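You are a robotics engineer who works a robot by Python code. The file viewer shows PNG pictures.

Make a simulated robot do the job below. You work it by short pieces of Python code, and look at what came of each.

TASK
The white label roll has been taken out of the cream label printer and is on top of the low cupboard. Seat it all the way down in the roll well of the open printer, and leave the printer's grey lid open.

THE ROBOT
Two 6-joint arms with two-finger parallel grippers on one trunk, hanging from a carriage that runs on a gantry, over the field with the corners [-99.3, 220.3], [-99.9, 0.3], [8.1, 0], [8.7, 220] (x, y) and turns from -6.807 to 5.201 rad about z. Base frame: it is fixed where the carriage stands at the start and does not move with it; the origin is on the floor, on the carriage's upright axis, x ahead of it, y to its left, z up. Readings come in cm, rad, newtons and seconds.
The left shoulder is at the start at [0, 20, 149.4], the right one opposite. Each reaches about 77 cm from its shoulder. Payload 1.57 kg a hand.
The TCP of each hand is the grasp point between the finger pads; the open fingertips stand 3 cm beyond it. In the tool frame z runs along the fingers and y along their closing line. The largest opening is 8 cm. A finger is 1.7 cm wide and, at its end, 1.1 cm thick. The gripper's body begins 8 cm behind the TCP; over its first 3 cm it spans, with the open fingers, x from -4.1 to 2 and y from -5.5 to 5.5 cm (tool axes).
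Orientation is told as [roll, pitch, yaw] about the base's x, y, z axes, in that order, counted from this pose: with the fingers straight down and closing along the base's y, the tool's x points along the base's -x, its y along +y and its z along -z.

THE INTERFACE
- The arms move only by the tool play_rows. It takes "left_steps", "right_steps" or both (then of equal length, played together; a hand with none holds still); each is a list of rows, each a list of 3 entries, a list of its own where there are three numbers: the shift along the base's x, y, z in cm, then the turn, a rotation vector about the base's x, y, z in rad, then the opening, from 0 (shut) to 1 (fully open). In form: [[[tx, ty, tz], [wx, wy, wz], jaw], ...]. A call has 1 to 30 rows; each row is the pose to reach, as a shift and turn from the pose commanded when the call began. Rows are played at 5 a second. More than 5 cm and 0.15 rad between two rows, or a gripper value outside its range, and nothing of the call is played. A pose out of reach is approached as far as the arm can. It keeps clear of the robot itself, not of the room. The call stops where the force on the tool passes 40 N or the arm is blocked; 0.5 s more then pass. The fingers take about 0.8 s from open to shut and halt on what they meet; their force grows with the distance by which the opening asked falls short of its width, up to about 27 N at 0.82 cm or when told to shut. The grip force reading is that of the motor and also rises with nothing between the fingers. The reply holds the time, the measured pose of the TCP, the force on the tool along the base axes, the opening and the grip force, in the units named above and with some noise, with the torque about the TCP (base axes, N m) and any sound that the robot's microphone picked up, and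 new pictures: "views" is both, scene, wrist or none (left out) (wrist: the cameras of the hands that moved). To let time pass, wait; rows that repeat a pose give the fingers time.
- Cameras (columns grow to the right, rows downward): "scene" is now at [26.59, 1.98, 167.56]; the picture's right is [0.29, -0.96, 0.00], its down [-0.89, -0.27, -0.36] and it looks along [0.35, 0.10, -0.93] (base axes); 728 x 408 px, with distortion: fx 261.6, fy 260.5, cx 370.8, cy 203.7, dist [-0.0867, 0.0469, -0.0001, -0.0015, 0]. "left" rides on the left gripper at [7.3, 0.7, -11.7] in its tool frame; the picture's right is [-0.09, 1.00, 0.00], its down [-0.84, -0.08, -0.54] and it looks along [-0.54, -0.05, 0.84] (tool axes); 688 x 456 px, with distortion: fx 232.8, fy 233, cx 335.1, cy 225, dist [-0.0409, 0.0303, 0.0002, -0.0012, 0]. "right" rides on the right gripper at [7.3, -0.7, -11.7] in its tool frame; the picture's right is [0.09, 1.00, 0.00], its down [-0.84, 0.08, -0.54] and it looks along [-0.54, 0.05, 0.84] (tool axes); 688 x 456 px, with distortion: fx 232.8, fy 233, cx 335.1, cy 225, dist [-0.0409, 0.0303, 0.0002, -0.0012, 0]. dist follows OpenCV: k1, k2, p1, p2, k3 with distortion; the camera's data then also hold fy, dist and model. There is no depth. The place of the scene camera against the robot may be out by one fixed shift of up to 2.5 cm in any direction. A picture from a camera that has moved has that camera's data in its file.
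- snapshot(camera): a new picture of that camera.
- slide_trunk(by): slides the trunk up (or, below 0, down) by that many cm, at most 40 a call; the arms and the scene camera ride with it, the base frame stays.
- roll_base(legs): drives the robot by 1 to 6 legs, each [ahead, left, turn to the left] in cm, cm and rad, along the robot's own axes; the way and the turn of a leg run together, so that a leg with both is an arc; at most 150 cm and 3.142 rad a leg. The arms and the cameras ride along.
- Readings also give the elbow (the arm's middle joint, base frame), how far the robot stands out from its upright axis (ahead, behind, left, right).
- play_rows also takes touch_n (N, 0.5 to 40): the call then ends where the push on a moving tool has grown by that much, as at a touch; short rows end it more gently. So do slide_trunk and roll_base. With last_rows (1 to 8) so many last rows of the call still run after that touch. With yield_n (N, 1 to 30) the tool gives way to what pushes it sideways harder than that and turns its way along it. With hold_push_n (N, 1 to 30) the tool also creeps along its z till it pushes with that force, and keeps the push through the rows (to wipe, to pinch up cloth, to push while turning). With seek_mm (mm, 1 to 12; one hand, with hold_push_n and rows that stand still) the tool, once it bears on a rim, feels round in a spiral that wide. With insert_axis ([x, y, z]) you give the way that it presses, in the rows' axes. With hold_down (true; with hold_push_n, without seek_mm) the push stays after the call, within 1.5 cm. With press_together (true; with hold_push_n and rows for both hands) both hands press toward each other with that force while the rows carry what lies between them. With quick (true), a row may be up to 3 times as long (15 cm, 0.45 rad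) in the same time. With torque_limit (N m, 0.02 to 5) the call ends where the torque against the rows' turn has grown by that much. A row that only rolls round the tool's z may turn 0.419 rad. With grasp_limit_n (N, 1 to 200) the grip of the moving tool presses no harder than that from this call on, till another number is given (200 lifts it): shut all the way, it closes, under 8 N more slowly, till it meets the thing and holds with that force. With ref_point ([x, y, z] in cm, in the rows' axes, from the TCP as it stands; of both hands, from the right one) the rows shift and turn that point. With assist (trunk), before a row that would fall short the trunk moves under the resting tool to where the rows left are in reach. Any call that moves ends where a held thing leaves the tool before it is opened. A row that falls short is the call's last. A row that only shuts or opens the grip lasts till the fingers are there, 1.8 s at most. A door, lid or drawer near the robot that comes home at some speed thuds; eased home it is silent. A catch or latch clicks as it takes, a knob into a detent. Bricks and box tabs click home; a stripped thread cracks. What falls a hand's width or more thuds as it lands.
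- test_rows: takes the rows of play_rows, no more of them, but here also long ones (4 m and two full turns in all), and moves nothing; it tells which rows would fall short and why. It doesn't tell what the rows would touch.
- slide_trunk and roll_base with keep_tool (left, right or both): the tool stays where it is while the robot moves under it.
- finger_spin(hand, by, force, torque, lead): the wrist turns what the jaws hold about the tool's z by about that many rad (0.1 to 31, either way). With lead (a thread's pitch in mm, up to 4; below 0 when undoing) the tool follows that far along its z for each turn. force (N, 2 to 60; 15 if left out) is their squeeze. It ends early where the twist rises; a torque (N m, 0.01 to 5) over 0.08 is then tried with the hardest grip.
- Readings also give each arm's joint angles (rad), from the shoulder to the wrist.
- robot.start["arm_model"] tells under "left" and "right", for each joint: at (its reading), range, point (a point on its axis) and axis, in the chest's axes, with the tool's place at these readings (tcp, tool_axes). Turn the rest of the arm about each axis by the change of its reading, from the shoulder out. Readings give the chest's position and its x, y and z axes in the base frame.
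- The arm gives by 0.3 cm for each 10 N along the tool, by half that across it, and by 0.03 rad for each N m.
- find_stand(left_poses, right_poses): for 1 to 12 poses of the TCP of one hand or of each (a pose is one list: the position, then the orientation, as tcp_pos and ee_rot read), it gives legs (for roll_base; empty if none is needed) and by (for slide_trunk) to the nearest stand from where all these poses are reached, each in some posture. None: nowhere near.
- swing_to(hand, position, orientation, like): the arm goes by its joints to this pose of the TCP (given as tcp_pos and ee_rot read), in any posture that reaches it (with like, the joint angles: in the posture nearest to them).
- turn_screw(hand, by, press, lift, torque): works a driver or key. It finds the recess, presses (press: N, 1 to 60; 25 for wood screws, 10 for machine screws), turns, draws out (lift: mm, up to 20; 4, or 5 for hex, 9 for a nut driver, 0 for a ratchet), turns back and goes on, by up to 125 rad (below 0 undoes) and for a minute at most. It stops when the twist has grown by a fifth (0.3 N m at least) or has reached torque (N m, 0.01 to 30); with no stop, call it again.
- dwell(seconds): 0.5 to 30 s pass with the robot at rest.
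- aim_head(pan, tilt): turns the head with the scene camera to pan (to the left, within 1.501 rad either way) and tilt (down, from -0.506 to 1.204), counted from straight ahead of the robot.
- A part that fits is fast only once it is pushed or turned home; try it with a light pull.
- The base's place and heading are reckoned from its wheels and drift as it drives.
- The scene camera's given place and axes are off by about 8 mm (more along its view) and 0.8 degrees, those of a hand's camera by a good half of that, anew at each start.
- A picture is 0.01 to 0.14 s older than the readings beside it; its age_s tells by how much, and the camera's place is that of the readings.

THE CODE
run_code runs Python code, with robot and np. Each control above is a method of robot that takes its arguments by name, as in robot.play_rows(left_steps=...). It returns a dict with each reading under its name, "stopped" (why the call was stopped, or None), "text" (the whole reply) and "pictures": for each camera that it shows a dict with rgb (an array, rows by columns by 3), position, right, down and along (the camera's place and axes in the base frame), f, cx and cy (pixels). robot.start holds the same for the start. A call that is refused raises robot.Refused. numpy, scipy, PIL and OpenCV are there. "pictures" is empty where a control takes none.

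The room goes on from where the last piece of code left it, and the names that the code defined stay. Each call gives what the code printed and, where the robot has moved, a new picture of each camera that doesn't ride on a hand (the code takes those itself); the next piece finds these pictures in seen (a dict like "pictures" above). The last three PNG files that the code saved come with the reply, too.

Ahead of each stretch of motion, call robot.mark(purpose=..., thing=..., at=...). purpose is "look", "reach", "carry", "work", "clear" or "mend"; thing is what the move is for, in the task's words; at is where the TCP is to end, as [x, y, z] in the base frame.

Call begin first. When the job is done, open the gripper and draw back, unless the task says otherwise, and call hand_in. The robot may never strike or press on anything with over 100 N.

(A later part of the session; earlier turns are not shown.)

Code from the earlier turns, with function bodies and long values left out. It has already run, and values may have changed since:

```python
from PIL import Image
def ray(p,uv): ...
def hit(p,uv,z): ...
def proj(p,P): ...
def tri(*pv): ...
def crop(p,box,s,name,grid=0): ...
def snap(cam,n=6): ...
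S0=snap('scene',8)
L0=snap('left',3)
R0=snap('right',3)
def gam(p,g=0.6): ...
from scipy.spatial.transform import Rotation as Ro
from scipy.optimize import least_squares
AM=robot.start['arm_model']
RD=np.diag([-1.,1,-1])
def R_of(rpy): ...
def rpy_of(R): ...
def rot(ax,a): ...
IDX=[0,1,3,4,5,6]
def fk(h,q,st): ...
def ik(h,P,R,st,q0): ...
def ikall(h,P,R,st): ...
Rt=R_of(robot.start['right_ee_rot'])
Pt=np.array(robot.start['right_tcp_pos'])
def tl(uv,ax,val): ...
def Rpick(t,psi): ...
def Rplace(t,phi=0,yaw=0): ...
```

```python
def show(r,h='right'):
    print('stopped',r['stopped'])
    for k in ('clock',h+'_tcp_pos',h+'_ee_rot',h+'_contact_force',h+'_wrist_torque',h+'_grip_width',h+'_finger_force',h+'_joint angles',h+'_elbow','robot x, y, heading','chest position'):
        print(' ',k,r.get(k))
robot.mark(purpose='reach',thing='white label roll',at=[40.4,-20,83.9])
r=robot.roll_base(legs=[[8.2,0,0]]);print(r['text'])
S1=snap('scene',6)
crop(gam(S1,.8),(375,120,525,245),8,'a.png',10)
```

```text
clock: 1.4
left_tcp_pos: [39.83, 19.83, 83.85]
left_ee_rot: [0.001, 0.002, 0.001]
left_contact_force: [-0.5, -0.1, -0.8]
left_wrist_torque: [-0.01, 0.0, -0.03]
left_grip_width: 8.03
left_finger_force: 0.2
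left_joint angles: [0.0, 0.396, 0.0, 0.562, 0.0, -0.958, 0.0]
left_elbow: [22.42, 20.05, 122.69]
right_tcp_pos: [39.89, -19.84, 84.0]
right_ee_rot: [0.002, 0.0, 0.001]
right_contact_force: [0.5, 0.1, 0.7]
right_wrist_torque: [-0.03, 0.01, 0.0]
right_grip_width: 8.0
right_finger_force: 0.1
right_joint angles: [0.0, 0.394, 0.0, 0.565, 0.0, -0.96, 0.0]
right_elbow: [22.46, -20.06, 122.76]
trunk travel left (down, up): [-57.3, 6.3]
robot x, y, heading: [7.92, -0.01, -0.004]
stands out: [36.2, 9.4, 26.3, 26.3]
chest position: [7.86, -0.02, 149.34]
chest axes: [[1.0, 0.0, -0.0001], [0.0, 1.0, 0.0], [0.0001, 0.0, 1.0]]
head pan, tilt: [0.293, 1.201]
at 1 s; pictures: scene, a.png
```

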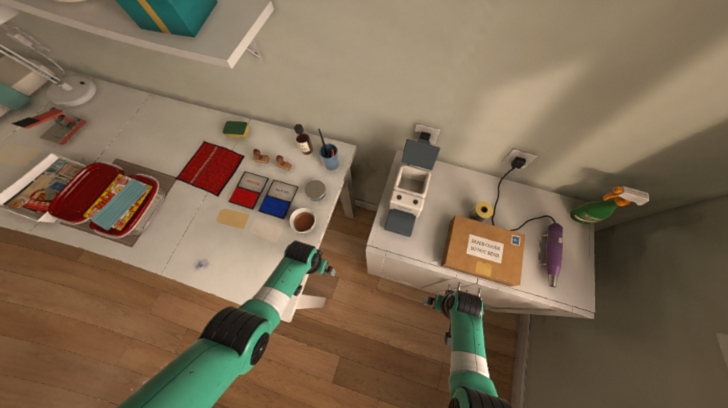

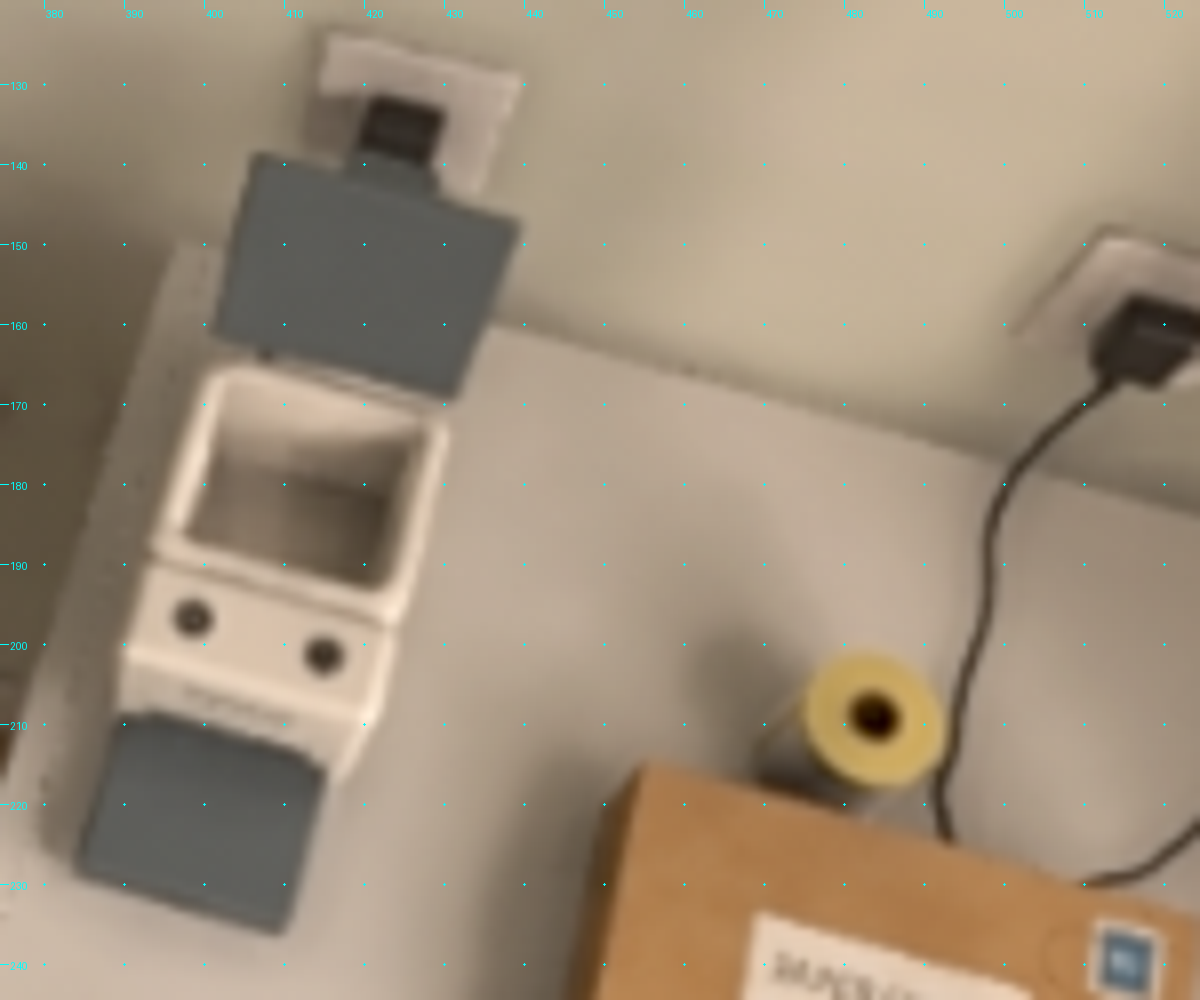

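```python
robot.mark(purpose='reach',thing='white label roll',at=[41.6,17.1,83.9])
r=robot.roll_base(legs=[[0,0,1.035]]);show(r)
robot.mark(purpose='look',thing='white label roll',at=r['right_tcp_pos'])
r=robot.aim_head(pan=-1.5,tilt=1.0);print(r['text'])
S2=snap('scene',6)
print(S2['position'])
uv=proj(S2,[[76,0,88],[73,-26,85]]);print(uv)
c=uv.mean(0).astype(int)
crop(gam(S2,.8),(c[0]-75,c[1]-60,c[0]+75,c[1]+60),8,'a.png',10)
```

```text
stopped None
  clock 4.5
  right_tcp_pos [41.14, 17.86, 83.93]
  right_ee_rot [-0.001, -0.001, 1.05]
  right_contact_force [0.9, 0.7, -0.4]
  right_wrist_torque [-0.01, -0.01, -0.04]
  right_grip_width 8.0
  right_finger_force 0.1
  right_joint angles [0.0, 0.394, 0.0, 0.565, 0.0, -0.96, 0.0]
  right_elbow [32.57, 2.93, 122.79]
  robot x, y, heading [7.5, -0.26, 1.053]
  chest position [7.87, -0.02, 149.34]
clock: 6.7
left_tcp_pos: [6.47, 37.69, 83.9]
left_ee_rot: [0.0, 0.0, 1.051]
left_contact_force: [0.0, 0.5, -0.2]
left_wrist_torque: [0.0, -0.03, -0.03]
left_grip_width: 8.03
left_finger_force: 0.2
left_joint angles: [0.0, 0.396, 0.0, 0.562, 0.0, -0.958, 0.0]
left_elbow: [-2.1, 23.09, 122.45]
right_tcp_pos: [41.13, 17.87, 83.93]
right_ee_rot: [-0.001, -0.001, 1.05]
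right_contact_force: [0.8, -0.1, -0.5]
right_wrist_torque: [0.0, 0.03, -0.04]
right_grip_width: 8.0
right_finger_force: 0.1
right_joint angles: [0.0, 0.394, 0.0, 0.565, 0.0, -0.96, 0.0]
right_elbow: [32.57, 2.93, 122.79]
trunk travel left (down, up): [-57.3, 6.3]
robot x, y, heading: [7.5, -0.26, 1.053]
stands out: [36.2, 9.4, 26.3, 26.3]
chest position: [7.86, -0.02, 149.34]
chest axes: [[0.4966, 0.868, 0.0], [-0.868, 0.4966, 0.0], [0.0, 0.0, 1.0]]
head pan, tilt: [-1.501, 0.998]
[ 25.77  13.49 169.16]
[[344.47 206.37]
 [408.93 192.08]]
at 7 s; pictures: scene, a.png
```

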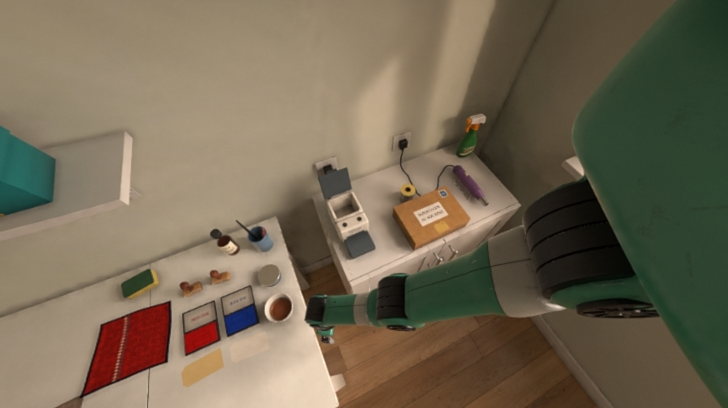

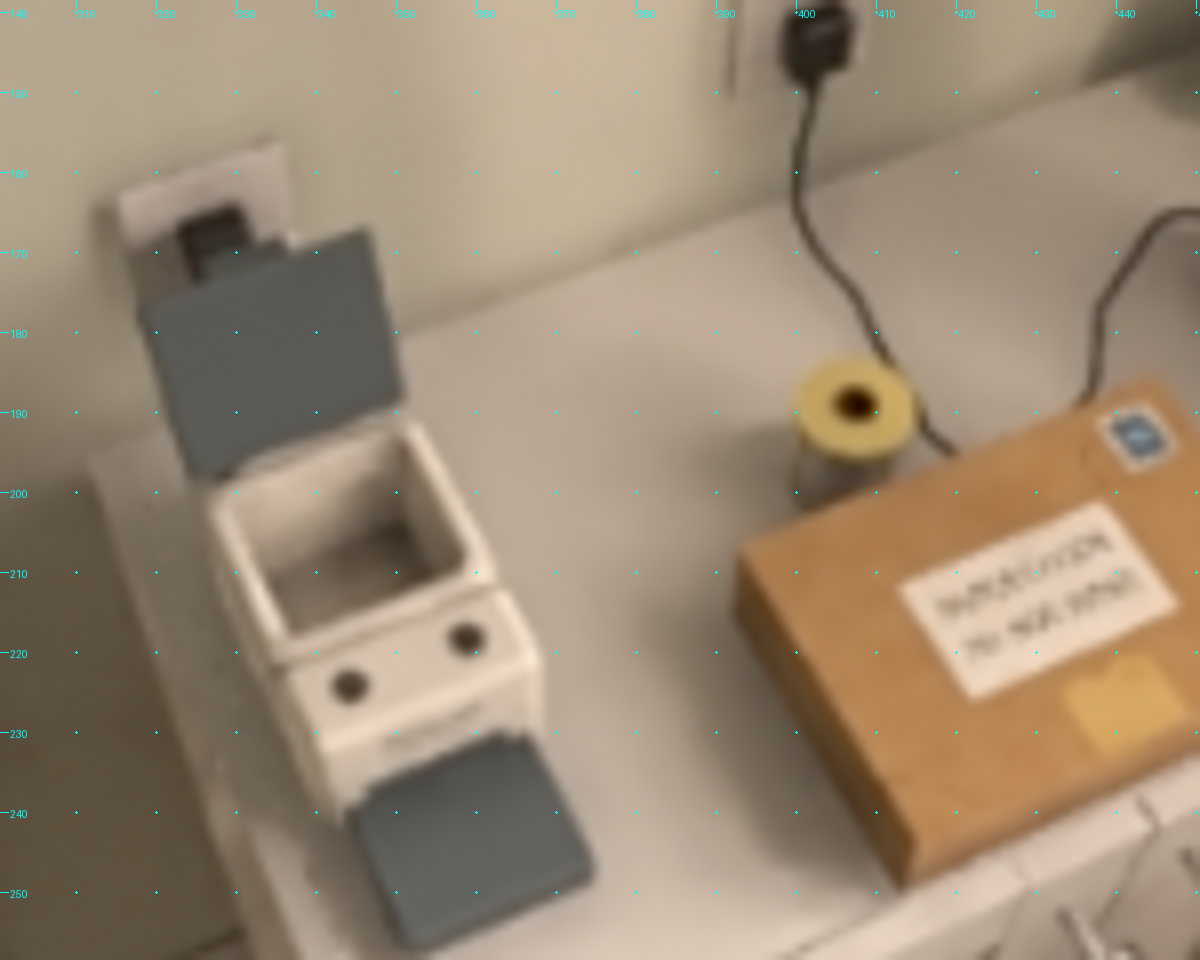

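```python
stH=(7.87,-0.02,1.051,149.34);stL=(7.87,-0.02,1.051,120.34)
Rw=Rpick(48,16);Pw=np.array([68,-3,101.])
sol=ikall('right',Pw,Rw,stL);print(sol)
q0=np.array(r['right_joint angles'])[IDX]
for s in np.linspace(0,1,11):
    P,R,pts=fk('right',q0+(sol[0][0]-q0)*s,stH);print(round(s,1),P+3*R[:,2],'wrist',pts[4],'elbow',pts[2])
for psi in (0,4,8):
    R=Rpick(45,psi);P=np.array([73.4,-25.8,83.5])-2*R[:,2]
    print('  pick',psi,ikall('right',P,R,stL),' pre',ikall('right',P-9*R[:,2],R,stL))
R=Rplace(45);P=np.array([76.3,0,87.5])-2*R[:,2]
print('  place',ikall('right',P,R,stL),ikall('right',P+[0,0,8],R,stL))
```

```text
[]
Traceback (most recent call last):
  File "code10", line 7, in <module>
    P,R,pts=fk('right',q0+(sol[0][0]-q0)*s,stH);print(round(s,1),P+3*R[:,2],'wrist',pts[4],'elbow',pts[2])
                           ~~~^^^
IndexError: list index out of range
at 7 s; pictures: none, as the robot has not moved
```

```python
for t,psi,Pw in [(35,15,(70,-5,101)),(30,12,(70,-5,101)),(35,10,(72,-8,100)),(40,12,(72,-8,98)),(30,15,(72,-3,101)),(25,10,(72,-6,101))]:
    print(t,psi,Pw,ikall('right',np.array(Pw,float),Rpick(t,psi),stL))
for psi in (0,4,8):
    R=Rpick(45,psi);P=np.array([73.4,-25.8,83.5])-2*R[:,2]
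    print('  pick',psi,ikall('right',P,R,stL),' pre',ikall('right',P-9*R[:,2],R,stL))
R=Rplace(45);P=np.array([76.3,0,87.5])-2*R[:,2]
print('  place',ikall('right',P,R,stL),ikall('right',P+[0,0,8],R,stL))
```

```text
35 15 (70, -5, 101) []
30 12 (70, -5, 101) []
35 10 (72, -8, 100) []
40 12 (72, -8, 98) []
30 15 (72, -3, 101) []
25 10 (72, -6, 101) []
  pick 0 [(array([ 1.53,  0.31,  1.76, -2.8 ,  1.35,  2.72]), np.float64(0.06))]  pre [(array([ 1.63,  0.26,  2.15, -2.74,  1.7 ,  2.77]), np.float64(0.12))]
  pick 4 [(array([ 1.56,  0.33,  1.73, -2.74,  1.38,  2.63]), np.float64(0.12))]  pre [(array([ 1.67,  0.29,  2.11, -2.67,  1.72,  2.69]), np.float64(0.19))]
  pick 8 [(array([ 1.58,  0.35,  1.69, -2.68,  1.4 ,  2.54]), np.float64(0.18))]  pre [(array([ 1.71,  0.32,  2.06, -2.6 ,  1.74,  2.61]), np.float64(0.16))]
  place [(array([ 1.19,  1.08,  0.46, -2.36,  1.65,  1.45]), np.float64(0.36))] [(array([ 1.19,  1.07,  0.8 , -2.31,  1.89,  1.7 ]), np.float64(0.12))]
at 7 s; pictures: none, as the robot has not moved
```

```python
for t,psi,Pw in [(35,35,(72,-4,101)),(40,35,(73,-4,99)),(45,35,(74,-4,98)),(40,30,(73,-6,99))]:
    R=Rpick(t,psi)
    print(t,psi,Pw,ikall('right',np.array(Pw,float),R,stL),'cam',Pw+R@[7.3,-.7,-11.7])
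Rw=Rpick(40,32);Pw=np.array([72.5,-5,99.])
sol=ikall('right',Pw,Rw,stL);print(sol)
for s in np.linspace(0,1,11):
    P,R,pts=fk('right',q0+(sol[0][0]-q0)*s,stH);print(round(s,1),P+3*R[:,2],'wrist',pts[4],'elbow',pts[2])
def vcam(P,R):
    q=dict(R0);q['position']=P+R@[7.3,-.7,-11.7]
    for k in ('right','down','along'): q[k]=R@Rt.T@R0[k]
    return q
print(proj(vcam(Pw,Rw),[[72.3,4.1,88.3],[72.3,-4.6,88.3],[80.3,-4.6,88.3],[80.3,4.1,88.3],[85,5.5,98],[85,-5.5,98],[73.4,-25.8,86.5],[73.4,-25.8,80]]))
```

```text
35 35 (72, -4, 101) [(array([ 1.2 ,  0.49,  2.12, -2.53,  1.77,  2.78]), np.float64(0.22))] cam [ 61.12 -12.47 101.73]
40 35 (73, -4, 99) [(array([ 1.17,  0.52,  2.03, -2.59,  1.79,  2.75]), np.float64(0.22))] cam [ 62.22 -12.41 100.93]
45 35 (74, -4, 98) [(array([ 1.14,  0.58,  1.93, -2.65,  1.83,  2.74]), np.float64(0.18))] cam [ 63.4  -12.28 101.11]
40 30 (73, -6, 99) [(array([ 1.19,  0.51,  2.06, -2.64,  1.79,  2.79]), np.float64(0.21))] cam [ 61.52 -13.43 100.93]
[(array([ 1.18,  0.5 ,  2.07, -2.62,  1.8 ,  2.79]), np.float64(0.21))]
0.0 [41.09 17.84 80.92] wrist [ 41.11  17.87 106.42] elbow [ 32.5    2.84 122.66]
0.1 [55.77 24.32 86.96] wrist [ 45.86  17.96 109.58] elbow [ 34.13   2.12 122.82]
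0.2 [67.84 27.94 98.02] wrist [ 50.48  16.91 113.09] elbow [ 35.68   1.2  122.98]
0.3 [ 75.21  28.85 111.29] wrist [ 54.69  14.77 116.86] elbow [ 37.14   0.07 123.15]
0.4 [ 77.55  28.09 123.48] wrist [ 58.22  11.68 120.8 ] elbow [ 38.47  -1.25 123.32]
0.5 [ 76.41  26.73 131.97] wrist [ 60.88   7.81 124.81] elbow [ 39.65  -2.74 123.5 ]
0.6 [ 74.28  24.96 135.62] wrist [ 62.49   3.41 128.78] elbow [ 40.66  -4.4  123.68]
0.7 [ 73.28  21.95 135.03] wrist [ 62.98  -1.25 132.63] elbow [ 41.48  -6.19 123.86]
0.8 [ 73.95  16.38 131.96] wrist [ 62.32  -5.91 136.25] elbow [ 42.08  -8.1  124.04]
0.9 [ 75.07   7.55 128.49] wrist [ 60.58 -10.28 139.56] elbow [ 42.45 -10.1  124.23]
1.0 [ 74.45  -3.78 126.07] wrist [ 57.88 -14.13 142.46] elbow [ 42.58 -12.17 124.42]
[[   430.31    115.4 ]
 [   354.07     62.86]
 [   299.54    116.16]
 [   367.57    145.92]
 [   346.57    232.56]
 [   262.28    220.46]
 [-18484.95 -17146.38]
 [-15690.81 -21426.27]]
at 7 s; pictures: none, as the robot has not moved
```

```python
def Rpick(t,psi):
    t=np.radians(t);psi=np.radians(psi)
    z=np.array([np.cos(t)*np.cos(psi),np.cos(t)*np.sin(psi),-np.sin(t)])
    y=-np.array([-np.sin(psi),np.cos(psi),0]);return np.stack([np.cross(y,z),y,z],1)
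print(Rpick(45,0))
Rw=Rpick(42,32);Pw=np.array([73,-5,97.])
sol=ikall('right',Pw,Rw,stL);print(sol,vcam(Pw,Rw)['position'])
for s in np.linspace(0,1,11):
    P,R,pts=fk('right',q0+(sol[0][0]-q0)*s,stH);print(round(s,1),P+3*R[:,2],'cam',P+R@[7.3,-.7,-11.7])
print(proj(vcam(Pw,Rw),[[72.3,4.1,88.3],[72.3,-4.6,88.3],[80.3,-4.6,88.3],[80.3,4.1,88.3],[85,5.5,98],[85,-5.5,98],[73.4,-25.8,86.5],[73.4,-25.8,80]]))
print(fk('right',sol[0][0],stL)[2])
```

```text
[[ 0.71  0.    0.71]
 [ 0.   -1.    0.  ]
 [ 0.71 -0.   -0.71]]
[(array([ 1.17,  0.49,  2.01, -2.65,  1.76, -0.39]), np.float64(0.21))] [ 69.4   -6.43 110.25]
0.0 [41.09 17.84 80.92] cam [38.08 11.17 95.62]
0.1 [55.56 24.02 86.7 ] cam [48.04 13.88 97.2 ]
0.2 [67.48 27.56 97.3 ] cam [ 57.85  15.19 102.23]
0.3 [ 74.87  28.58 110.04] cam [ 65.83  14.86 109.97]
0.4 [ 77.43  28.03 121.78] cam [ 70.84  13.26 118.92]
0.5 [ 76.62  26.84 129.98] cam [ 72.82  11.08 127.33]
0.6 [ 74.79  25.15 133.52] cam [ 72.63   8.86 133.82]
0.7 [ 73.93  22.1  132.92] cam [ 71.6    6.58 137.77]
0.8 [ 74.59  16.45 129.87] cam [ 70.73   3.66 139.43]
0.9 [ 75.61   7.56 126.39] cam [ 70.21  -0.58 139.61]
1.0 [ 74.89  -3.82 123.99] cam [ 69.4   -6.43 139.25]
[[251.06 198.27]
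 [321.91 250.08]
 [367.93 188.  ]
 [301.05 142.69]
 [315.53   9.37]
 [444.08  87.35]
 [507.12 373.9 ]
 [465.16 354.24]]
[array([ 25.19,  -9.93, 129.86]), array([ 25.19,  -9.93, 120.34]), array([ 42.25, -11.92,  95.16]), array([ 49.36, -12.76,  99.22]), array([ 58.82, -13.86, 112.05]), array([ 63.23, -11.1 , 107.37])]
at 7 s; pictures: none, as the robot has not moved
```

```python
def q7(q): return [float(q[0]),float(q[1]),0.,float(q[2]),float(q[3]),float(q[4]),float(q[5])]
robot.mark(purpose='reach',thing='white label roll',at=list(Pw))
r=robot.swing_to(hand='right',position=(Pw+[0,0,29]).tolist(),orientation=rpy_of(Rw).tolist(),like=q7(sol[0][0]));show(r)
Lq=snap('left',1);Image.fromarray(Lq['rgb']).save('l.png')
R1=snap('right',3);Image.fromarray(R1['rgb']).save('r.png')
```

```text
stopped None
  clock 10.5
  right_tcp_pos [72.96, -5.02, 126.0]
  right_ee_rot [0.001, 0.841, -2.578]
  right_contact_force [-0.1, -0.3, 0.8]
  right_wrist_torque [-0.01, -0.01, 0.01]
  right_grip_width 8.0
  right_finger_force 0.1
  right_joint angles [1.171, 0.489, 0.0, 2.014, -2.642, 1.761, -0.394]
  right_elbow [42.01, -12.09, 124.37]
  robot x, y, heading [7.5, -0.26, 1.053]
  chest position [7.86, -0.02, 149.34]
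at 10 s; pictures: scene, l.png, r.png
```

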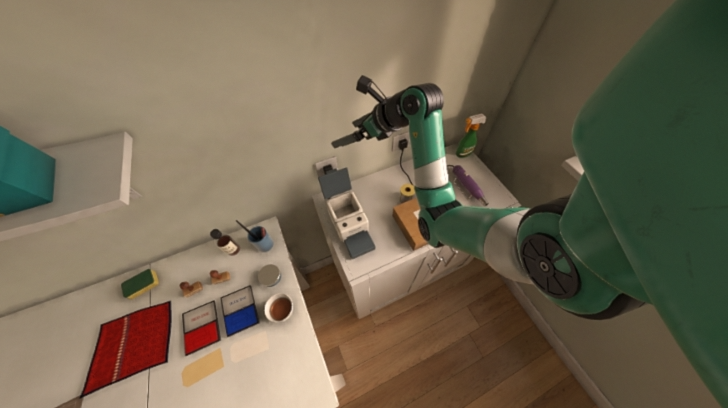

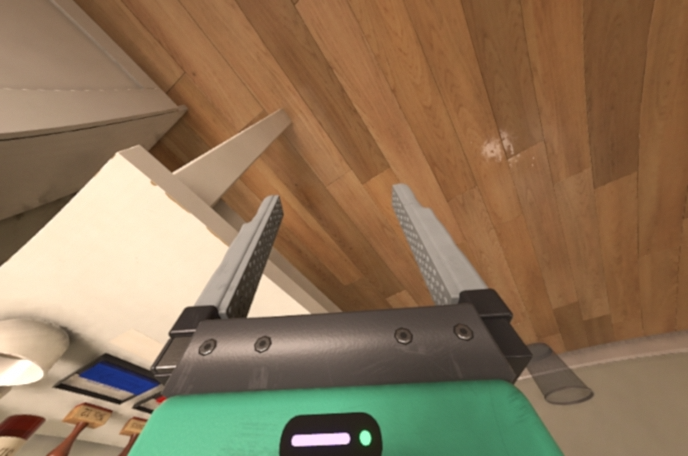

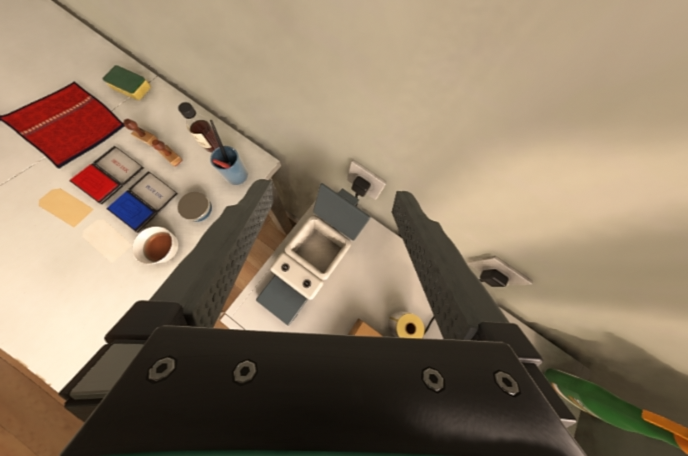

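```python
r=robot.slide_trunk(by=-29);show(r);print(r['left_tcp_pos'])
R2=snap('right',5);S3=snap('scene',6)
Image.fromarray(R2['rgb']).save('r.png')
crop(gam(R2,.8),(200,90,420,320),6,'a.png',10)
uv=proj(S3,[[76,0,88],[73,-26,85]]);c=uv.mean(0).astype(int)
crop(gam(S3,.8),(c[0]-85,c[1]-60,c[0]+85,c[1]+60),8,'l.png',10)
```

```text
stopped None
  clock 14.5
  right_tcp_pos [72.9, -4.95, 97.11]
  right_ee_rot [0.001, 0.841, -2.576]
  right_contact_force [0.4, 0.7, 0.4]
  right_wrist_torque [-0.02, -0.02, 0.0]
  right_grip_width 8.0
  right_finger_force 0.0
  right_joint angles [1.169, 0.49, 0.0, 2.012, -2.644, 1.763, -0.393]
  right_elbow [42.56, -11.96, 95.29]
  robot x, y, heading [7.5, -0.26, 1.053]
  chest position [7.68, -0.0, 120.36]
[6.44, 37.72, 54.95]
at 15 s; pictures: scene, r.png, a.png, l.png
```

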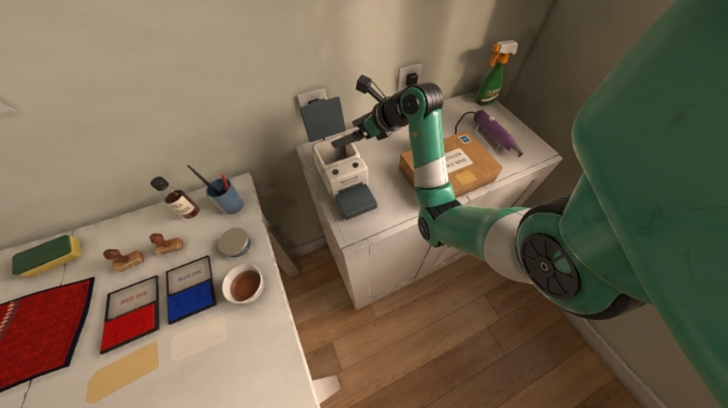

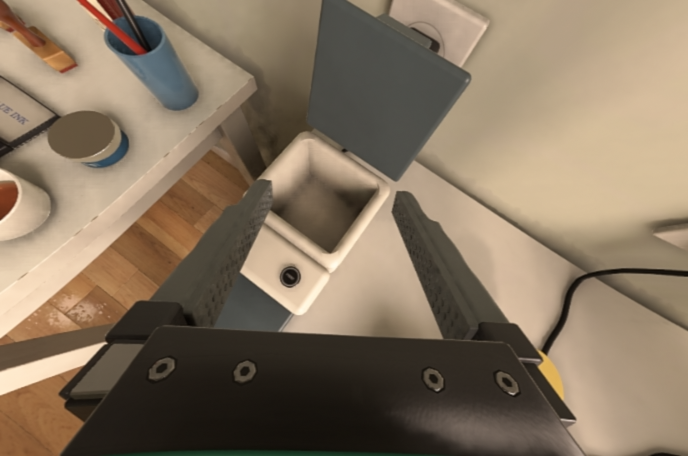

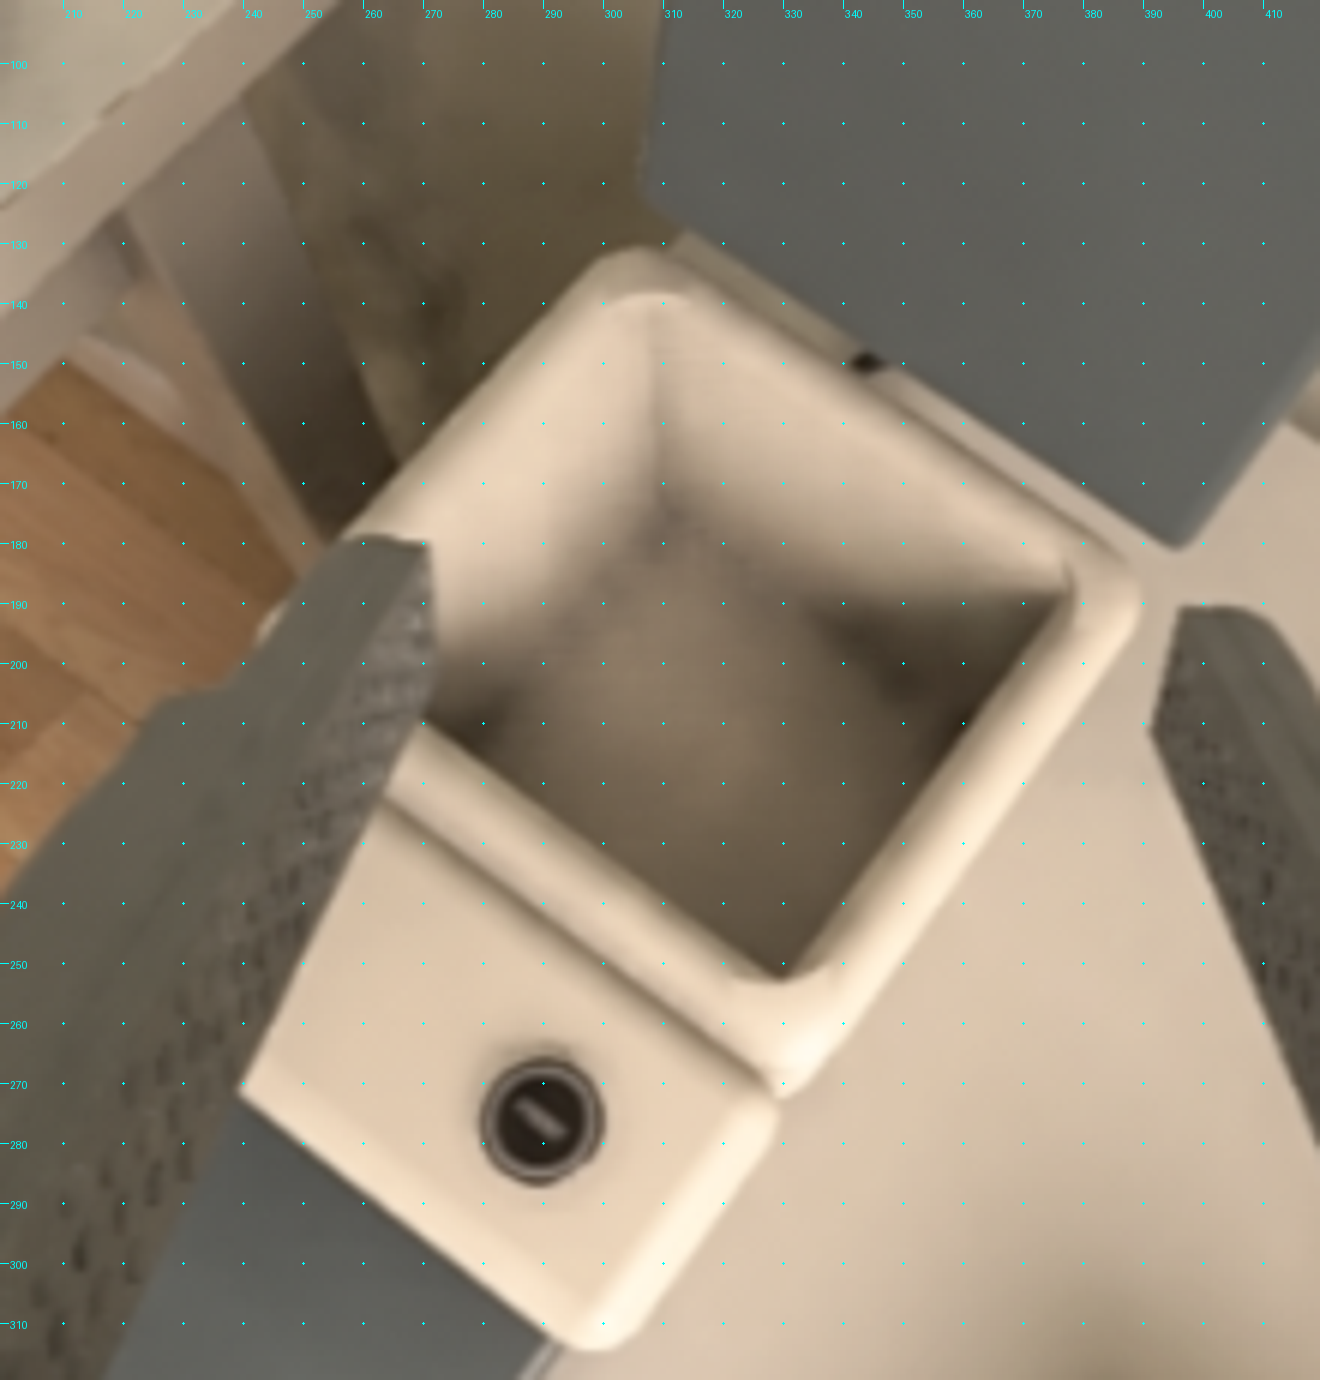

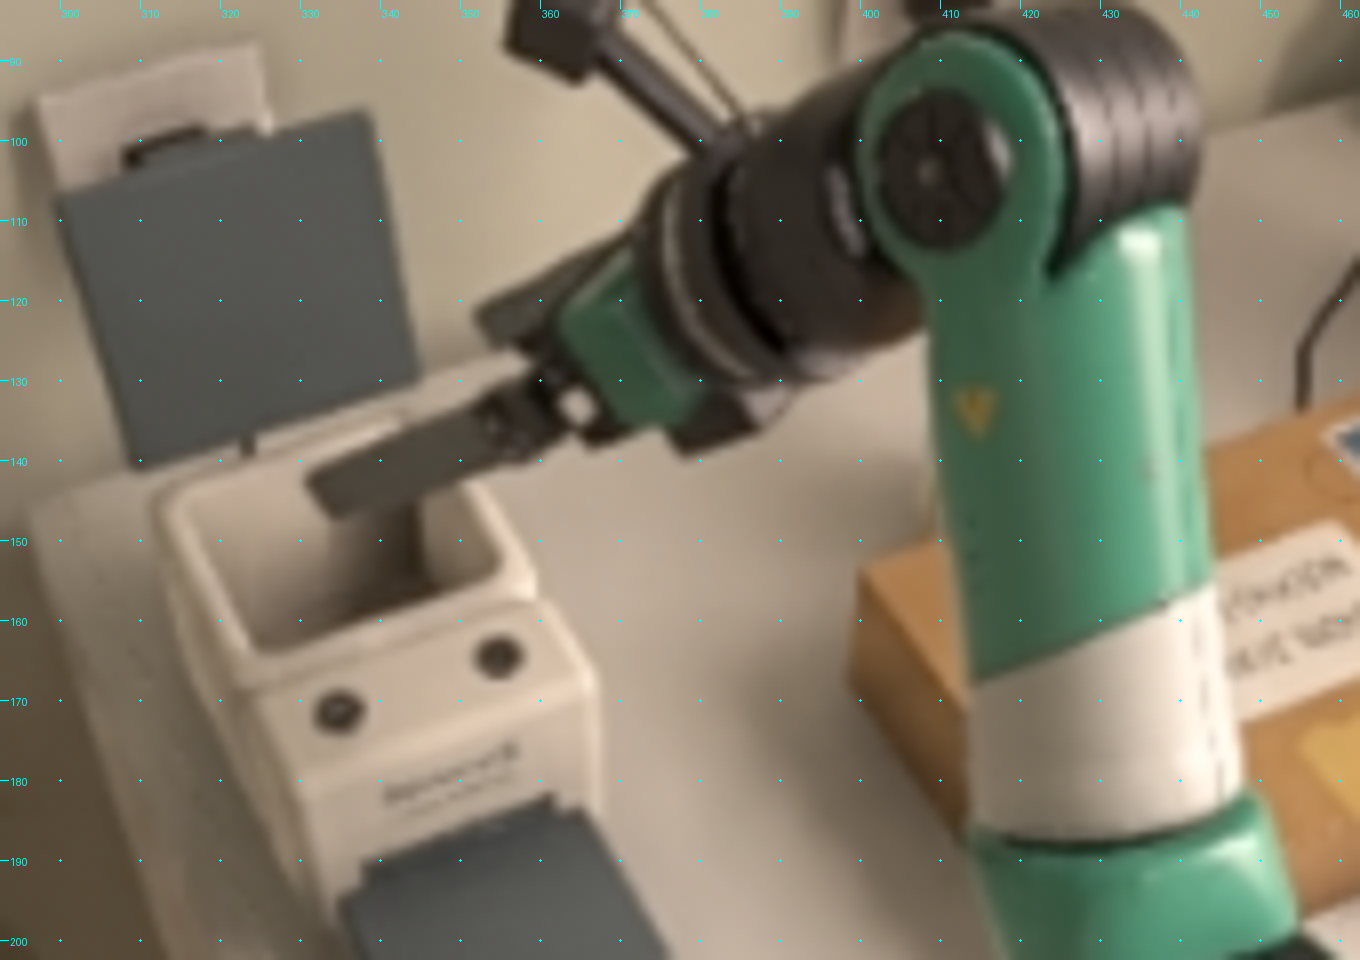

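```python
CP=np.array(r['right_tcp_pos']);CR=R_of(r['right_ee_rot']);CJ=1.0
def mkrows(wps,jaw=None,dp=3.5,da=0.13,ease=True,n=None):
    # wps: list of (P,R); dense path resampled with ease in and out
    pts=[(CP,CR)]+list(wps);cost=[0]
    for (a,A),(b,B) in zip(pts,pts[1:]): cost.append(cost[-1]+max(np.linalg.norm(b-a)/dp,Ro.from_matrix(B@A.T).magnitude()/da,1e-6))
    N=n or max(1,int(np.ceil(cost[-1]))+(1 if ease else 0))
    w=np.ones(N)
    if ease and N>2:w[0]=w[-1]=.5
    ss=np.cumsum(w)/w.sum();rows=[];poses=[]
    for s in ss:
        c=s*cost[-1];i=min(max(np.searchsorted(cost,c)-1,0),len(pts)-2);u=(c-cost[i])/(cost[i+1]-cost[i])
        (a,A),(b,B)=pts[i],pts[i+1]
        P=a+(b-a)*u;R=Ro.from_rotvec(Ro.from_matrix(B@A.T).as_rotvec()*u).as_matrix()@A
        j=CJ if jaw is None else CJ+(jaw-CJ)*s
        rows.append([(P-CP).tolist(),Ro.from_matrix(R@CR.T).as_rotvec().tolist(),float(np.clip(j,0,1))]);poses.append((P,R))
    return rows,poses
def go(wps,jaw=None,dp=3.5,da=0.13,n=None,**kw):
    global CP,CR,CJ,r
    rows,poses=mkrows(wps,jaw,dp,da,n=n)
    r=robot.play_rows(right_steps=rows,**kw)
    if r['stopped'] is None: CP,CR=poses[-1];CJ=rows[-1][2]
    else: CP=np.array(r['right_tcp_pos']);CR=R_of(r['right_ee_rot'])
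    show(r);print('  cmd',CP);return r
Rm=Rpick(42,14);Pm=np.array([68.5,-17,95.])
print(proj(vcam(Pm,Rm),[[72.3,4.1,88.3],[72.3,-4.6,88.3],[80.3,-4.6,88.3],[80.3,4.1,88.3],[73.4,-25.8,86.5],[73.4,-25.8,80]]))
t=robot.test_rows(right_steps=mkrows([(Pm,Rm)])[0]);print(t['text'])
print('button',tri((R1,(306.3,283.3)),(R2,(289.5,276.3))),tri((S3,(354.7,164.5)),(R2,(289.5,276.3))),tri((S1,(415,201.3)),(R2,(289.5,276.3))))
print('roll',tri((R1,(410.3,328)),(S2,(407.4,189))),tri((R1,(410.3,328)),(S1,(483.8,209.3))))
```

```text
[[129.19 134.95]
 [216.63 163.12]
 [251.07  97.43]
 [171.16  72.03]
 [428.37 227.45]
 [405.3  240.19]]
every row is in reach
button (array([68.82, -4.01, 91.31]), [0.03, 0.03]) (array([68.9 , -3.12, 87.78]), [0.49, 0.49]) (array([68.85, -3.16, 87.95]), [0.45, 0.45])
roll (array([ 74.68, -27.28,  84.94]), [0.96, 0.96]) (array([ 74.37, -27.09,  85.49]), [0.93, 0.93])
at 15 s; pictures: scene
```

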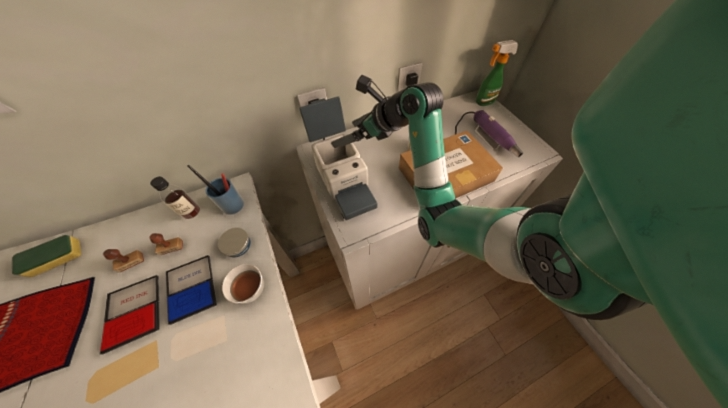

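```python
Rm=Rpick(43,10);Pm=np.array([67,-22.5,94.])
print(proj(vcam(Pm,Rm),[[72.3,4.1,88.3],[72.3,-4.6,88.3],[80.3,-4.6,88.3],[80.3,4.1,88.3],[73.4,-27,86.5],[73.4,-27,80]]))
robot.mark(purpose='reach',thing='white label roll',at=[72,-27,85])
go([(Pm,Rm)])
R3=snap('right',5)
Image.fromarray(R3['rgb']).save('r.png')
crop(gam(R3,.8),(40,0,280,220),6,'a.png',10)
crop(gam(R3,.8),(260,150,440,300),7,'l.png',10)
```

```text
[[ 46.89 105.69]
 [151.32 133.59]
 [186.74  65.  ]
 [ 93.3   37.68]
 [390.73 191.44]
 [375.34 211.28]]
stopped None
  clock 16.5
  right_tcp_pos [67.07, -22.67, 94.08]
  right_ee_rot [-0.004, 0.823, -2.976]
  right_contact_force [-0.1, -0.3, 1.0]
  right_wrist_torque [0.02, 0.02, -0.01]
  right_grip_width 8.0
  right_finger_force 0.1
  right_joint angles [1.593, 0.33, 0.0, 2.15, -2.628, 1.772, -0.419]
  right_elbow [35.9, -16.88, 93.0]
  robot x, y, heading [7.5, -0.26, 1.053]
  chest position [7.68, -0.0, 120.36]
  cmd [ 67.  -22.5  94. ]
at 17 s; pictures: scene, r.png, a.png, l.png
```

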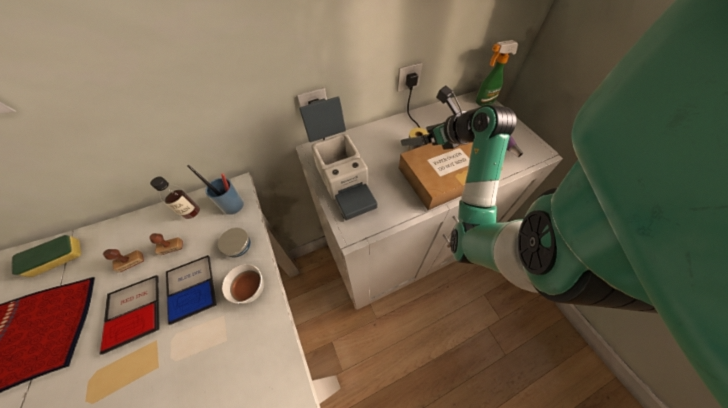

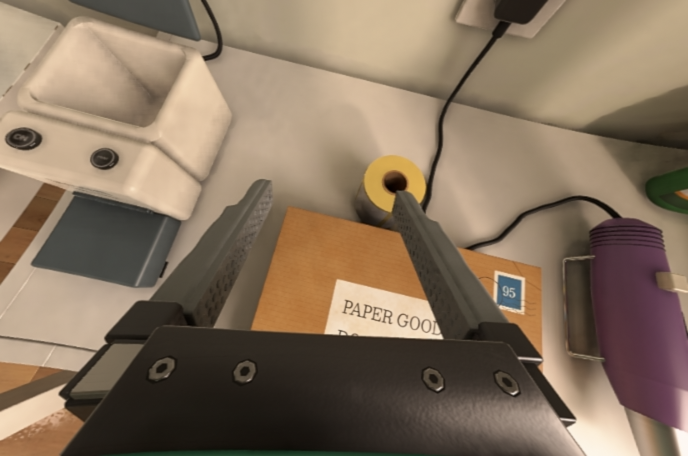

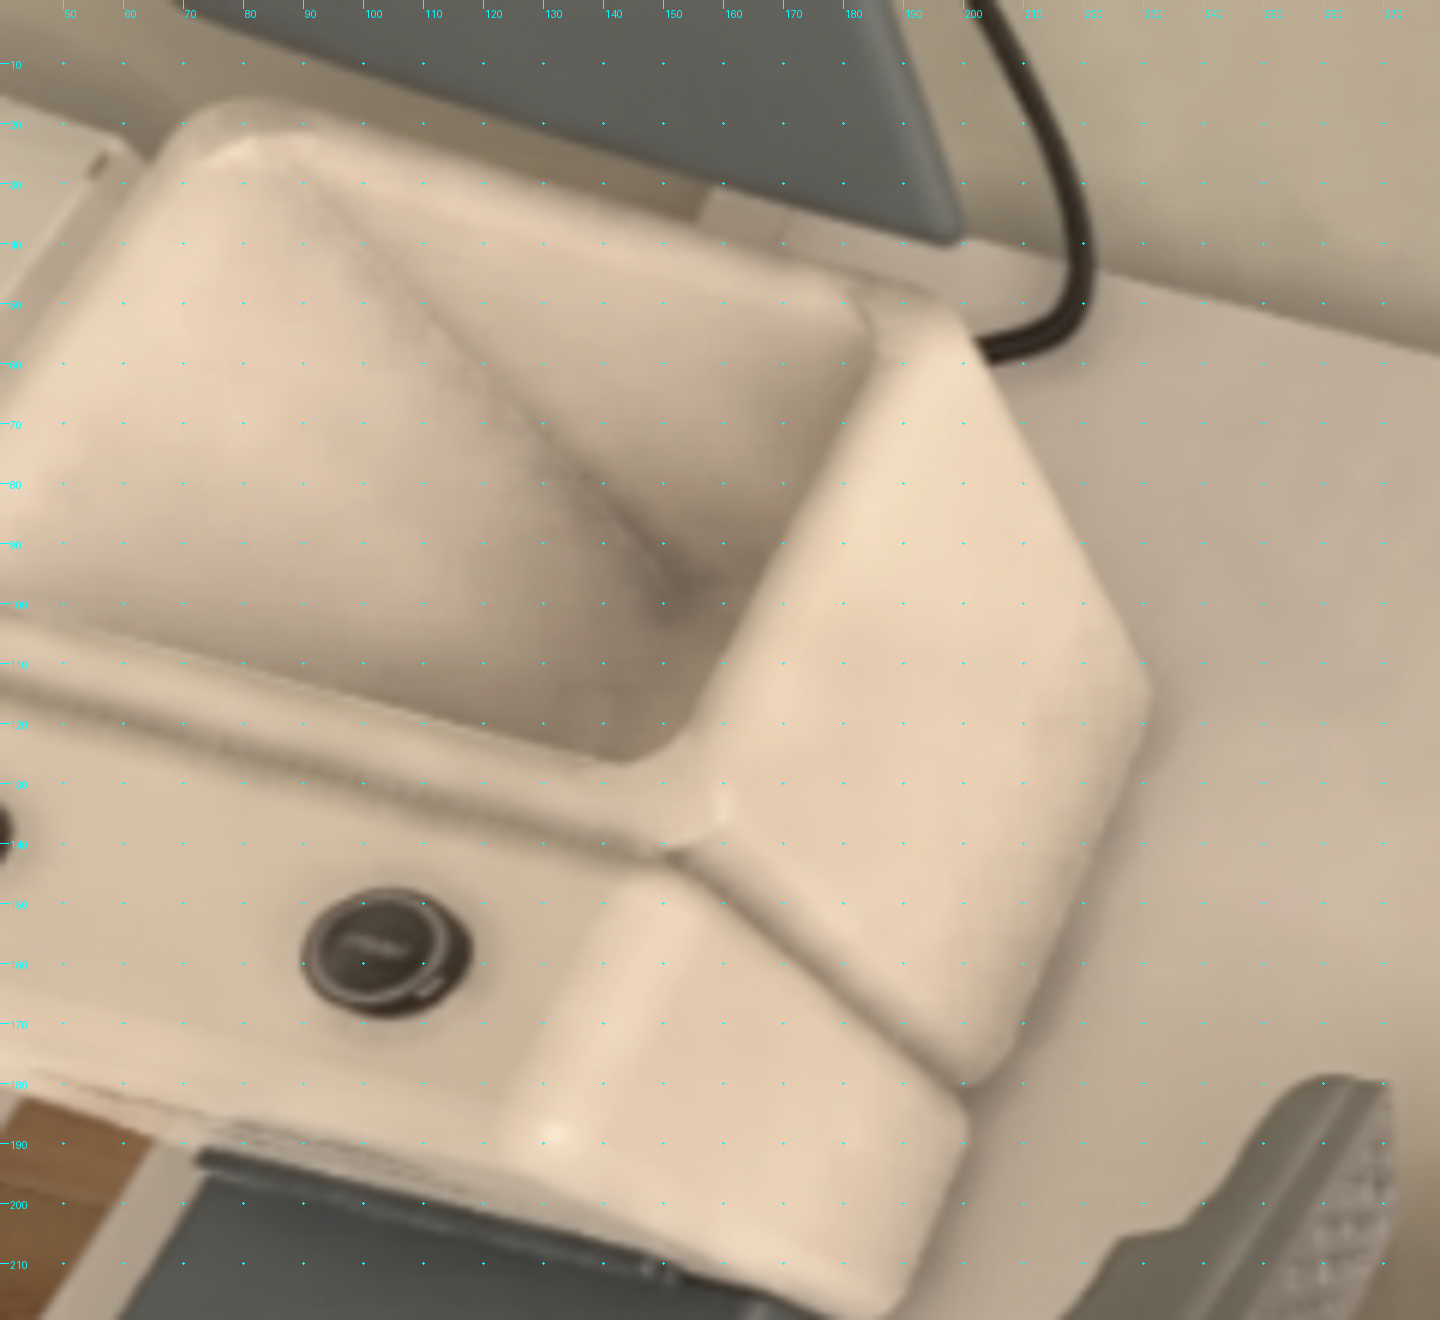

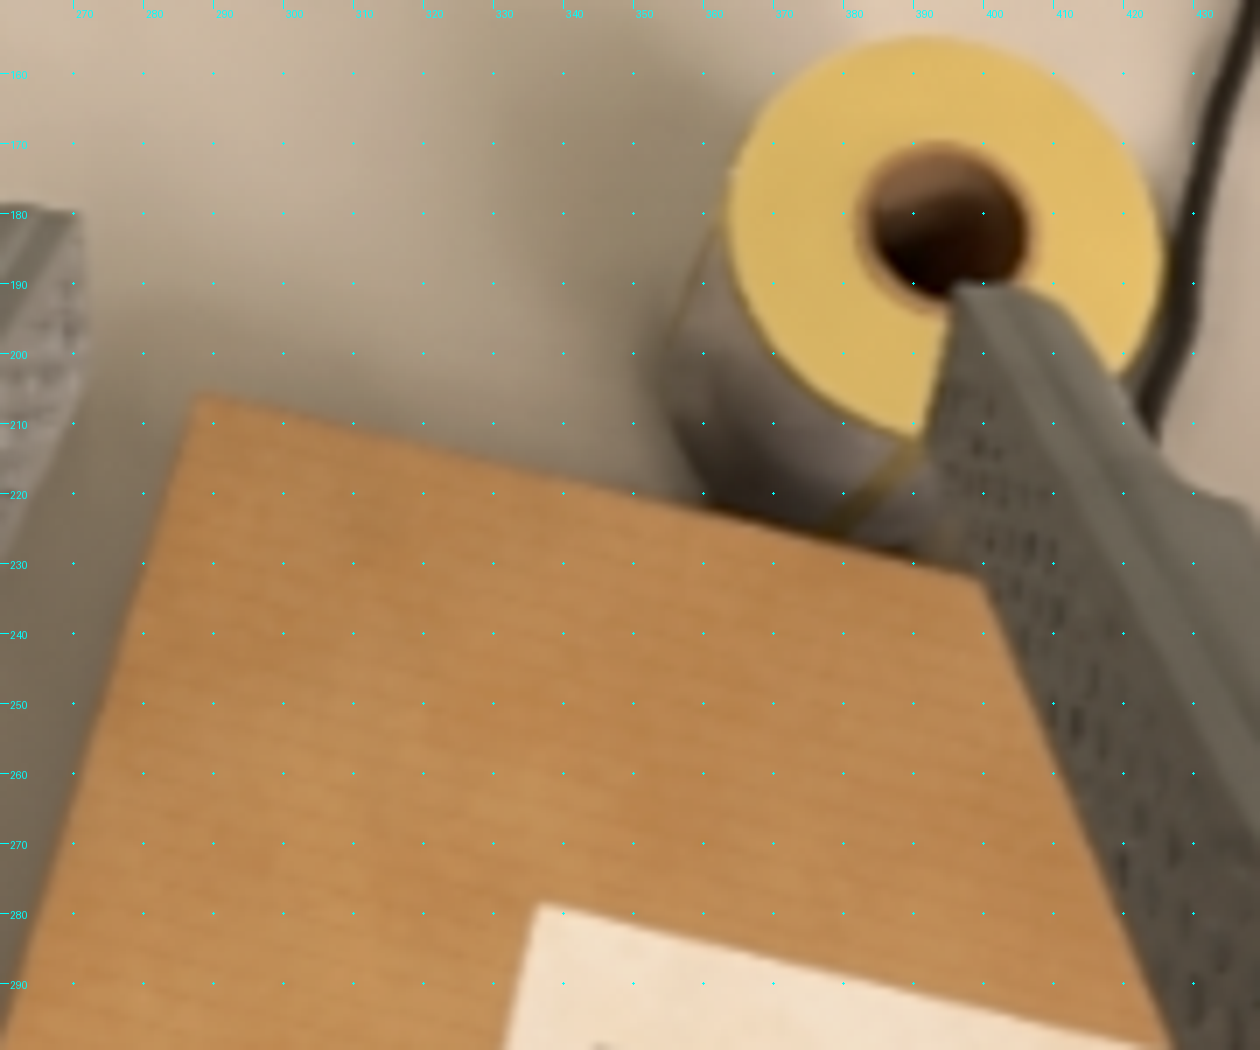

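```python
S4=snap('scene',6)
crop(gam(R1,.8),(245,150,445,345),7,'a.png',10)
crop(gam(S4,.8),(290,85,470,225),8,'l.png',10)
crop(gam(R2,.8),(220,0,520,190),5,'r.png',10)
```

```text
at 17 s; pictures: a.png, l.png, r.png
```

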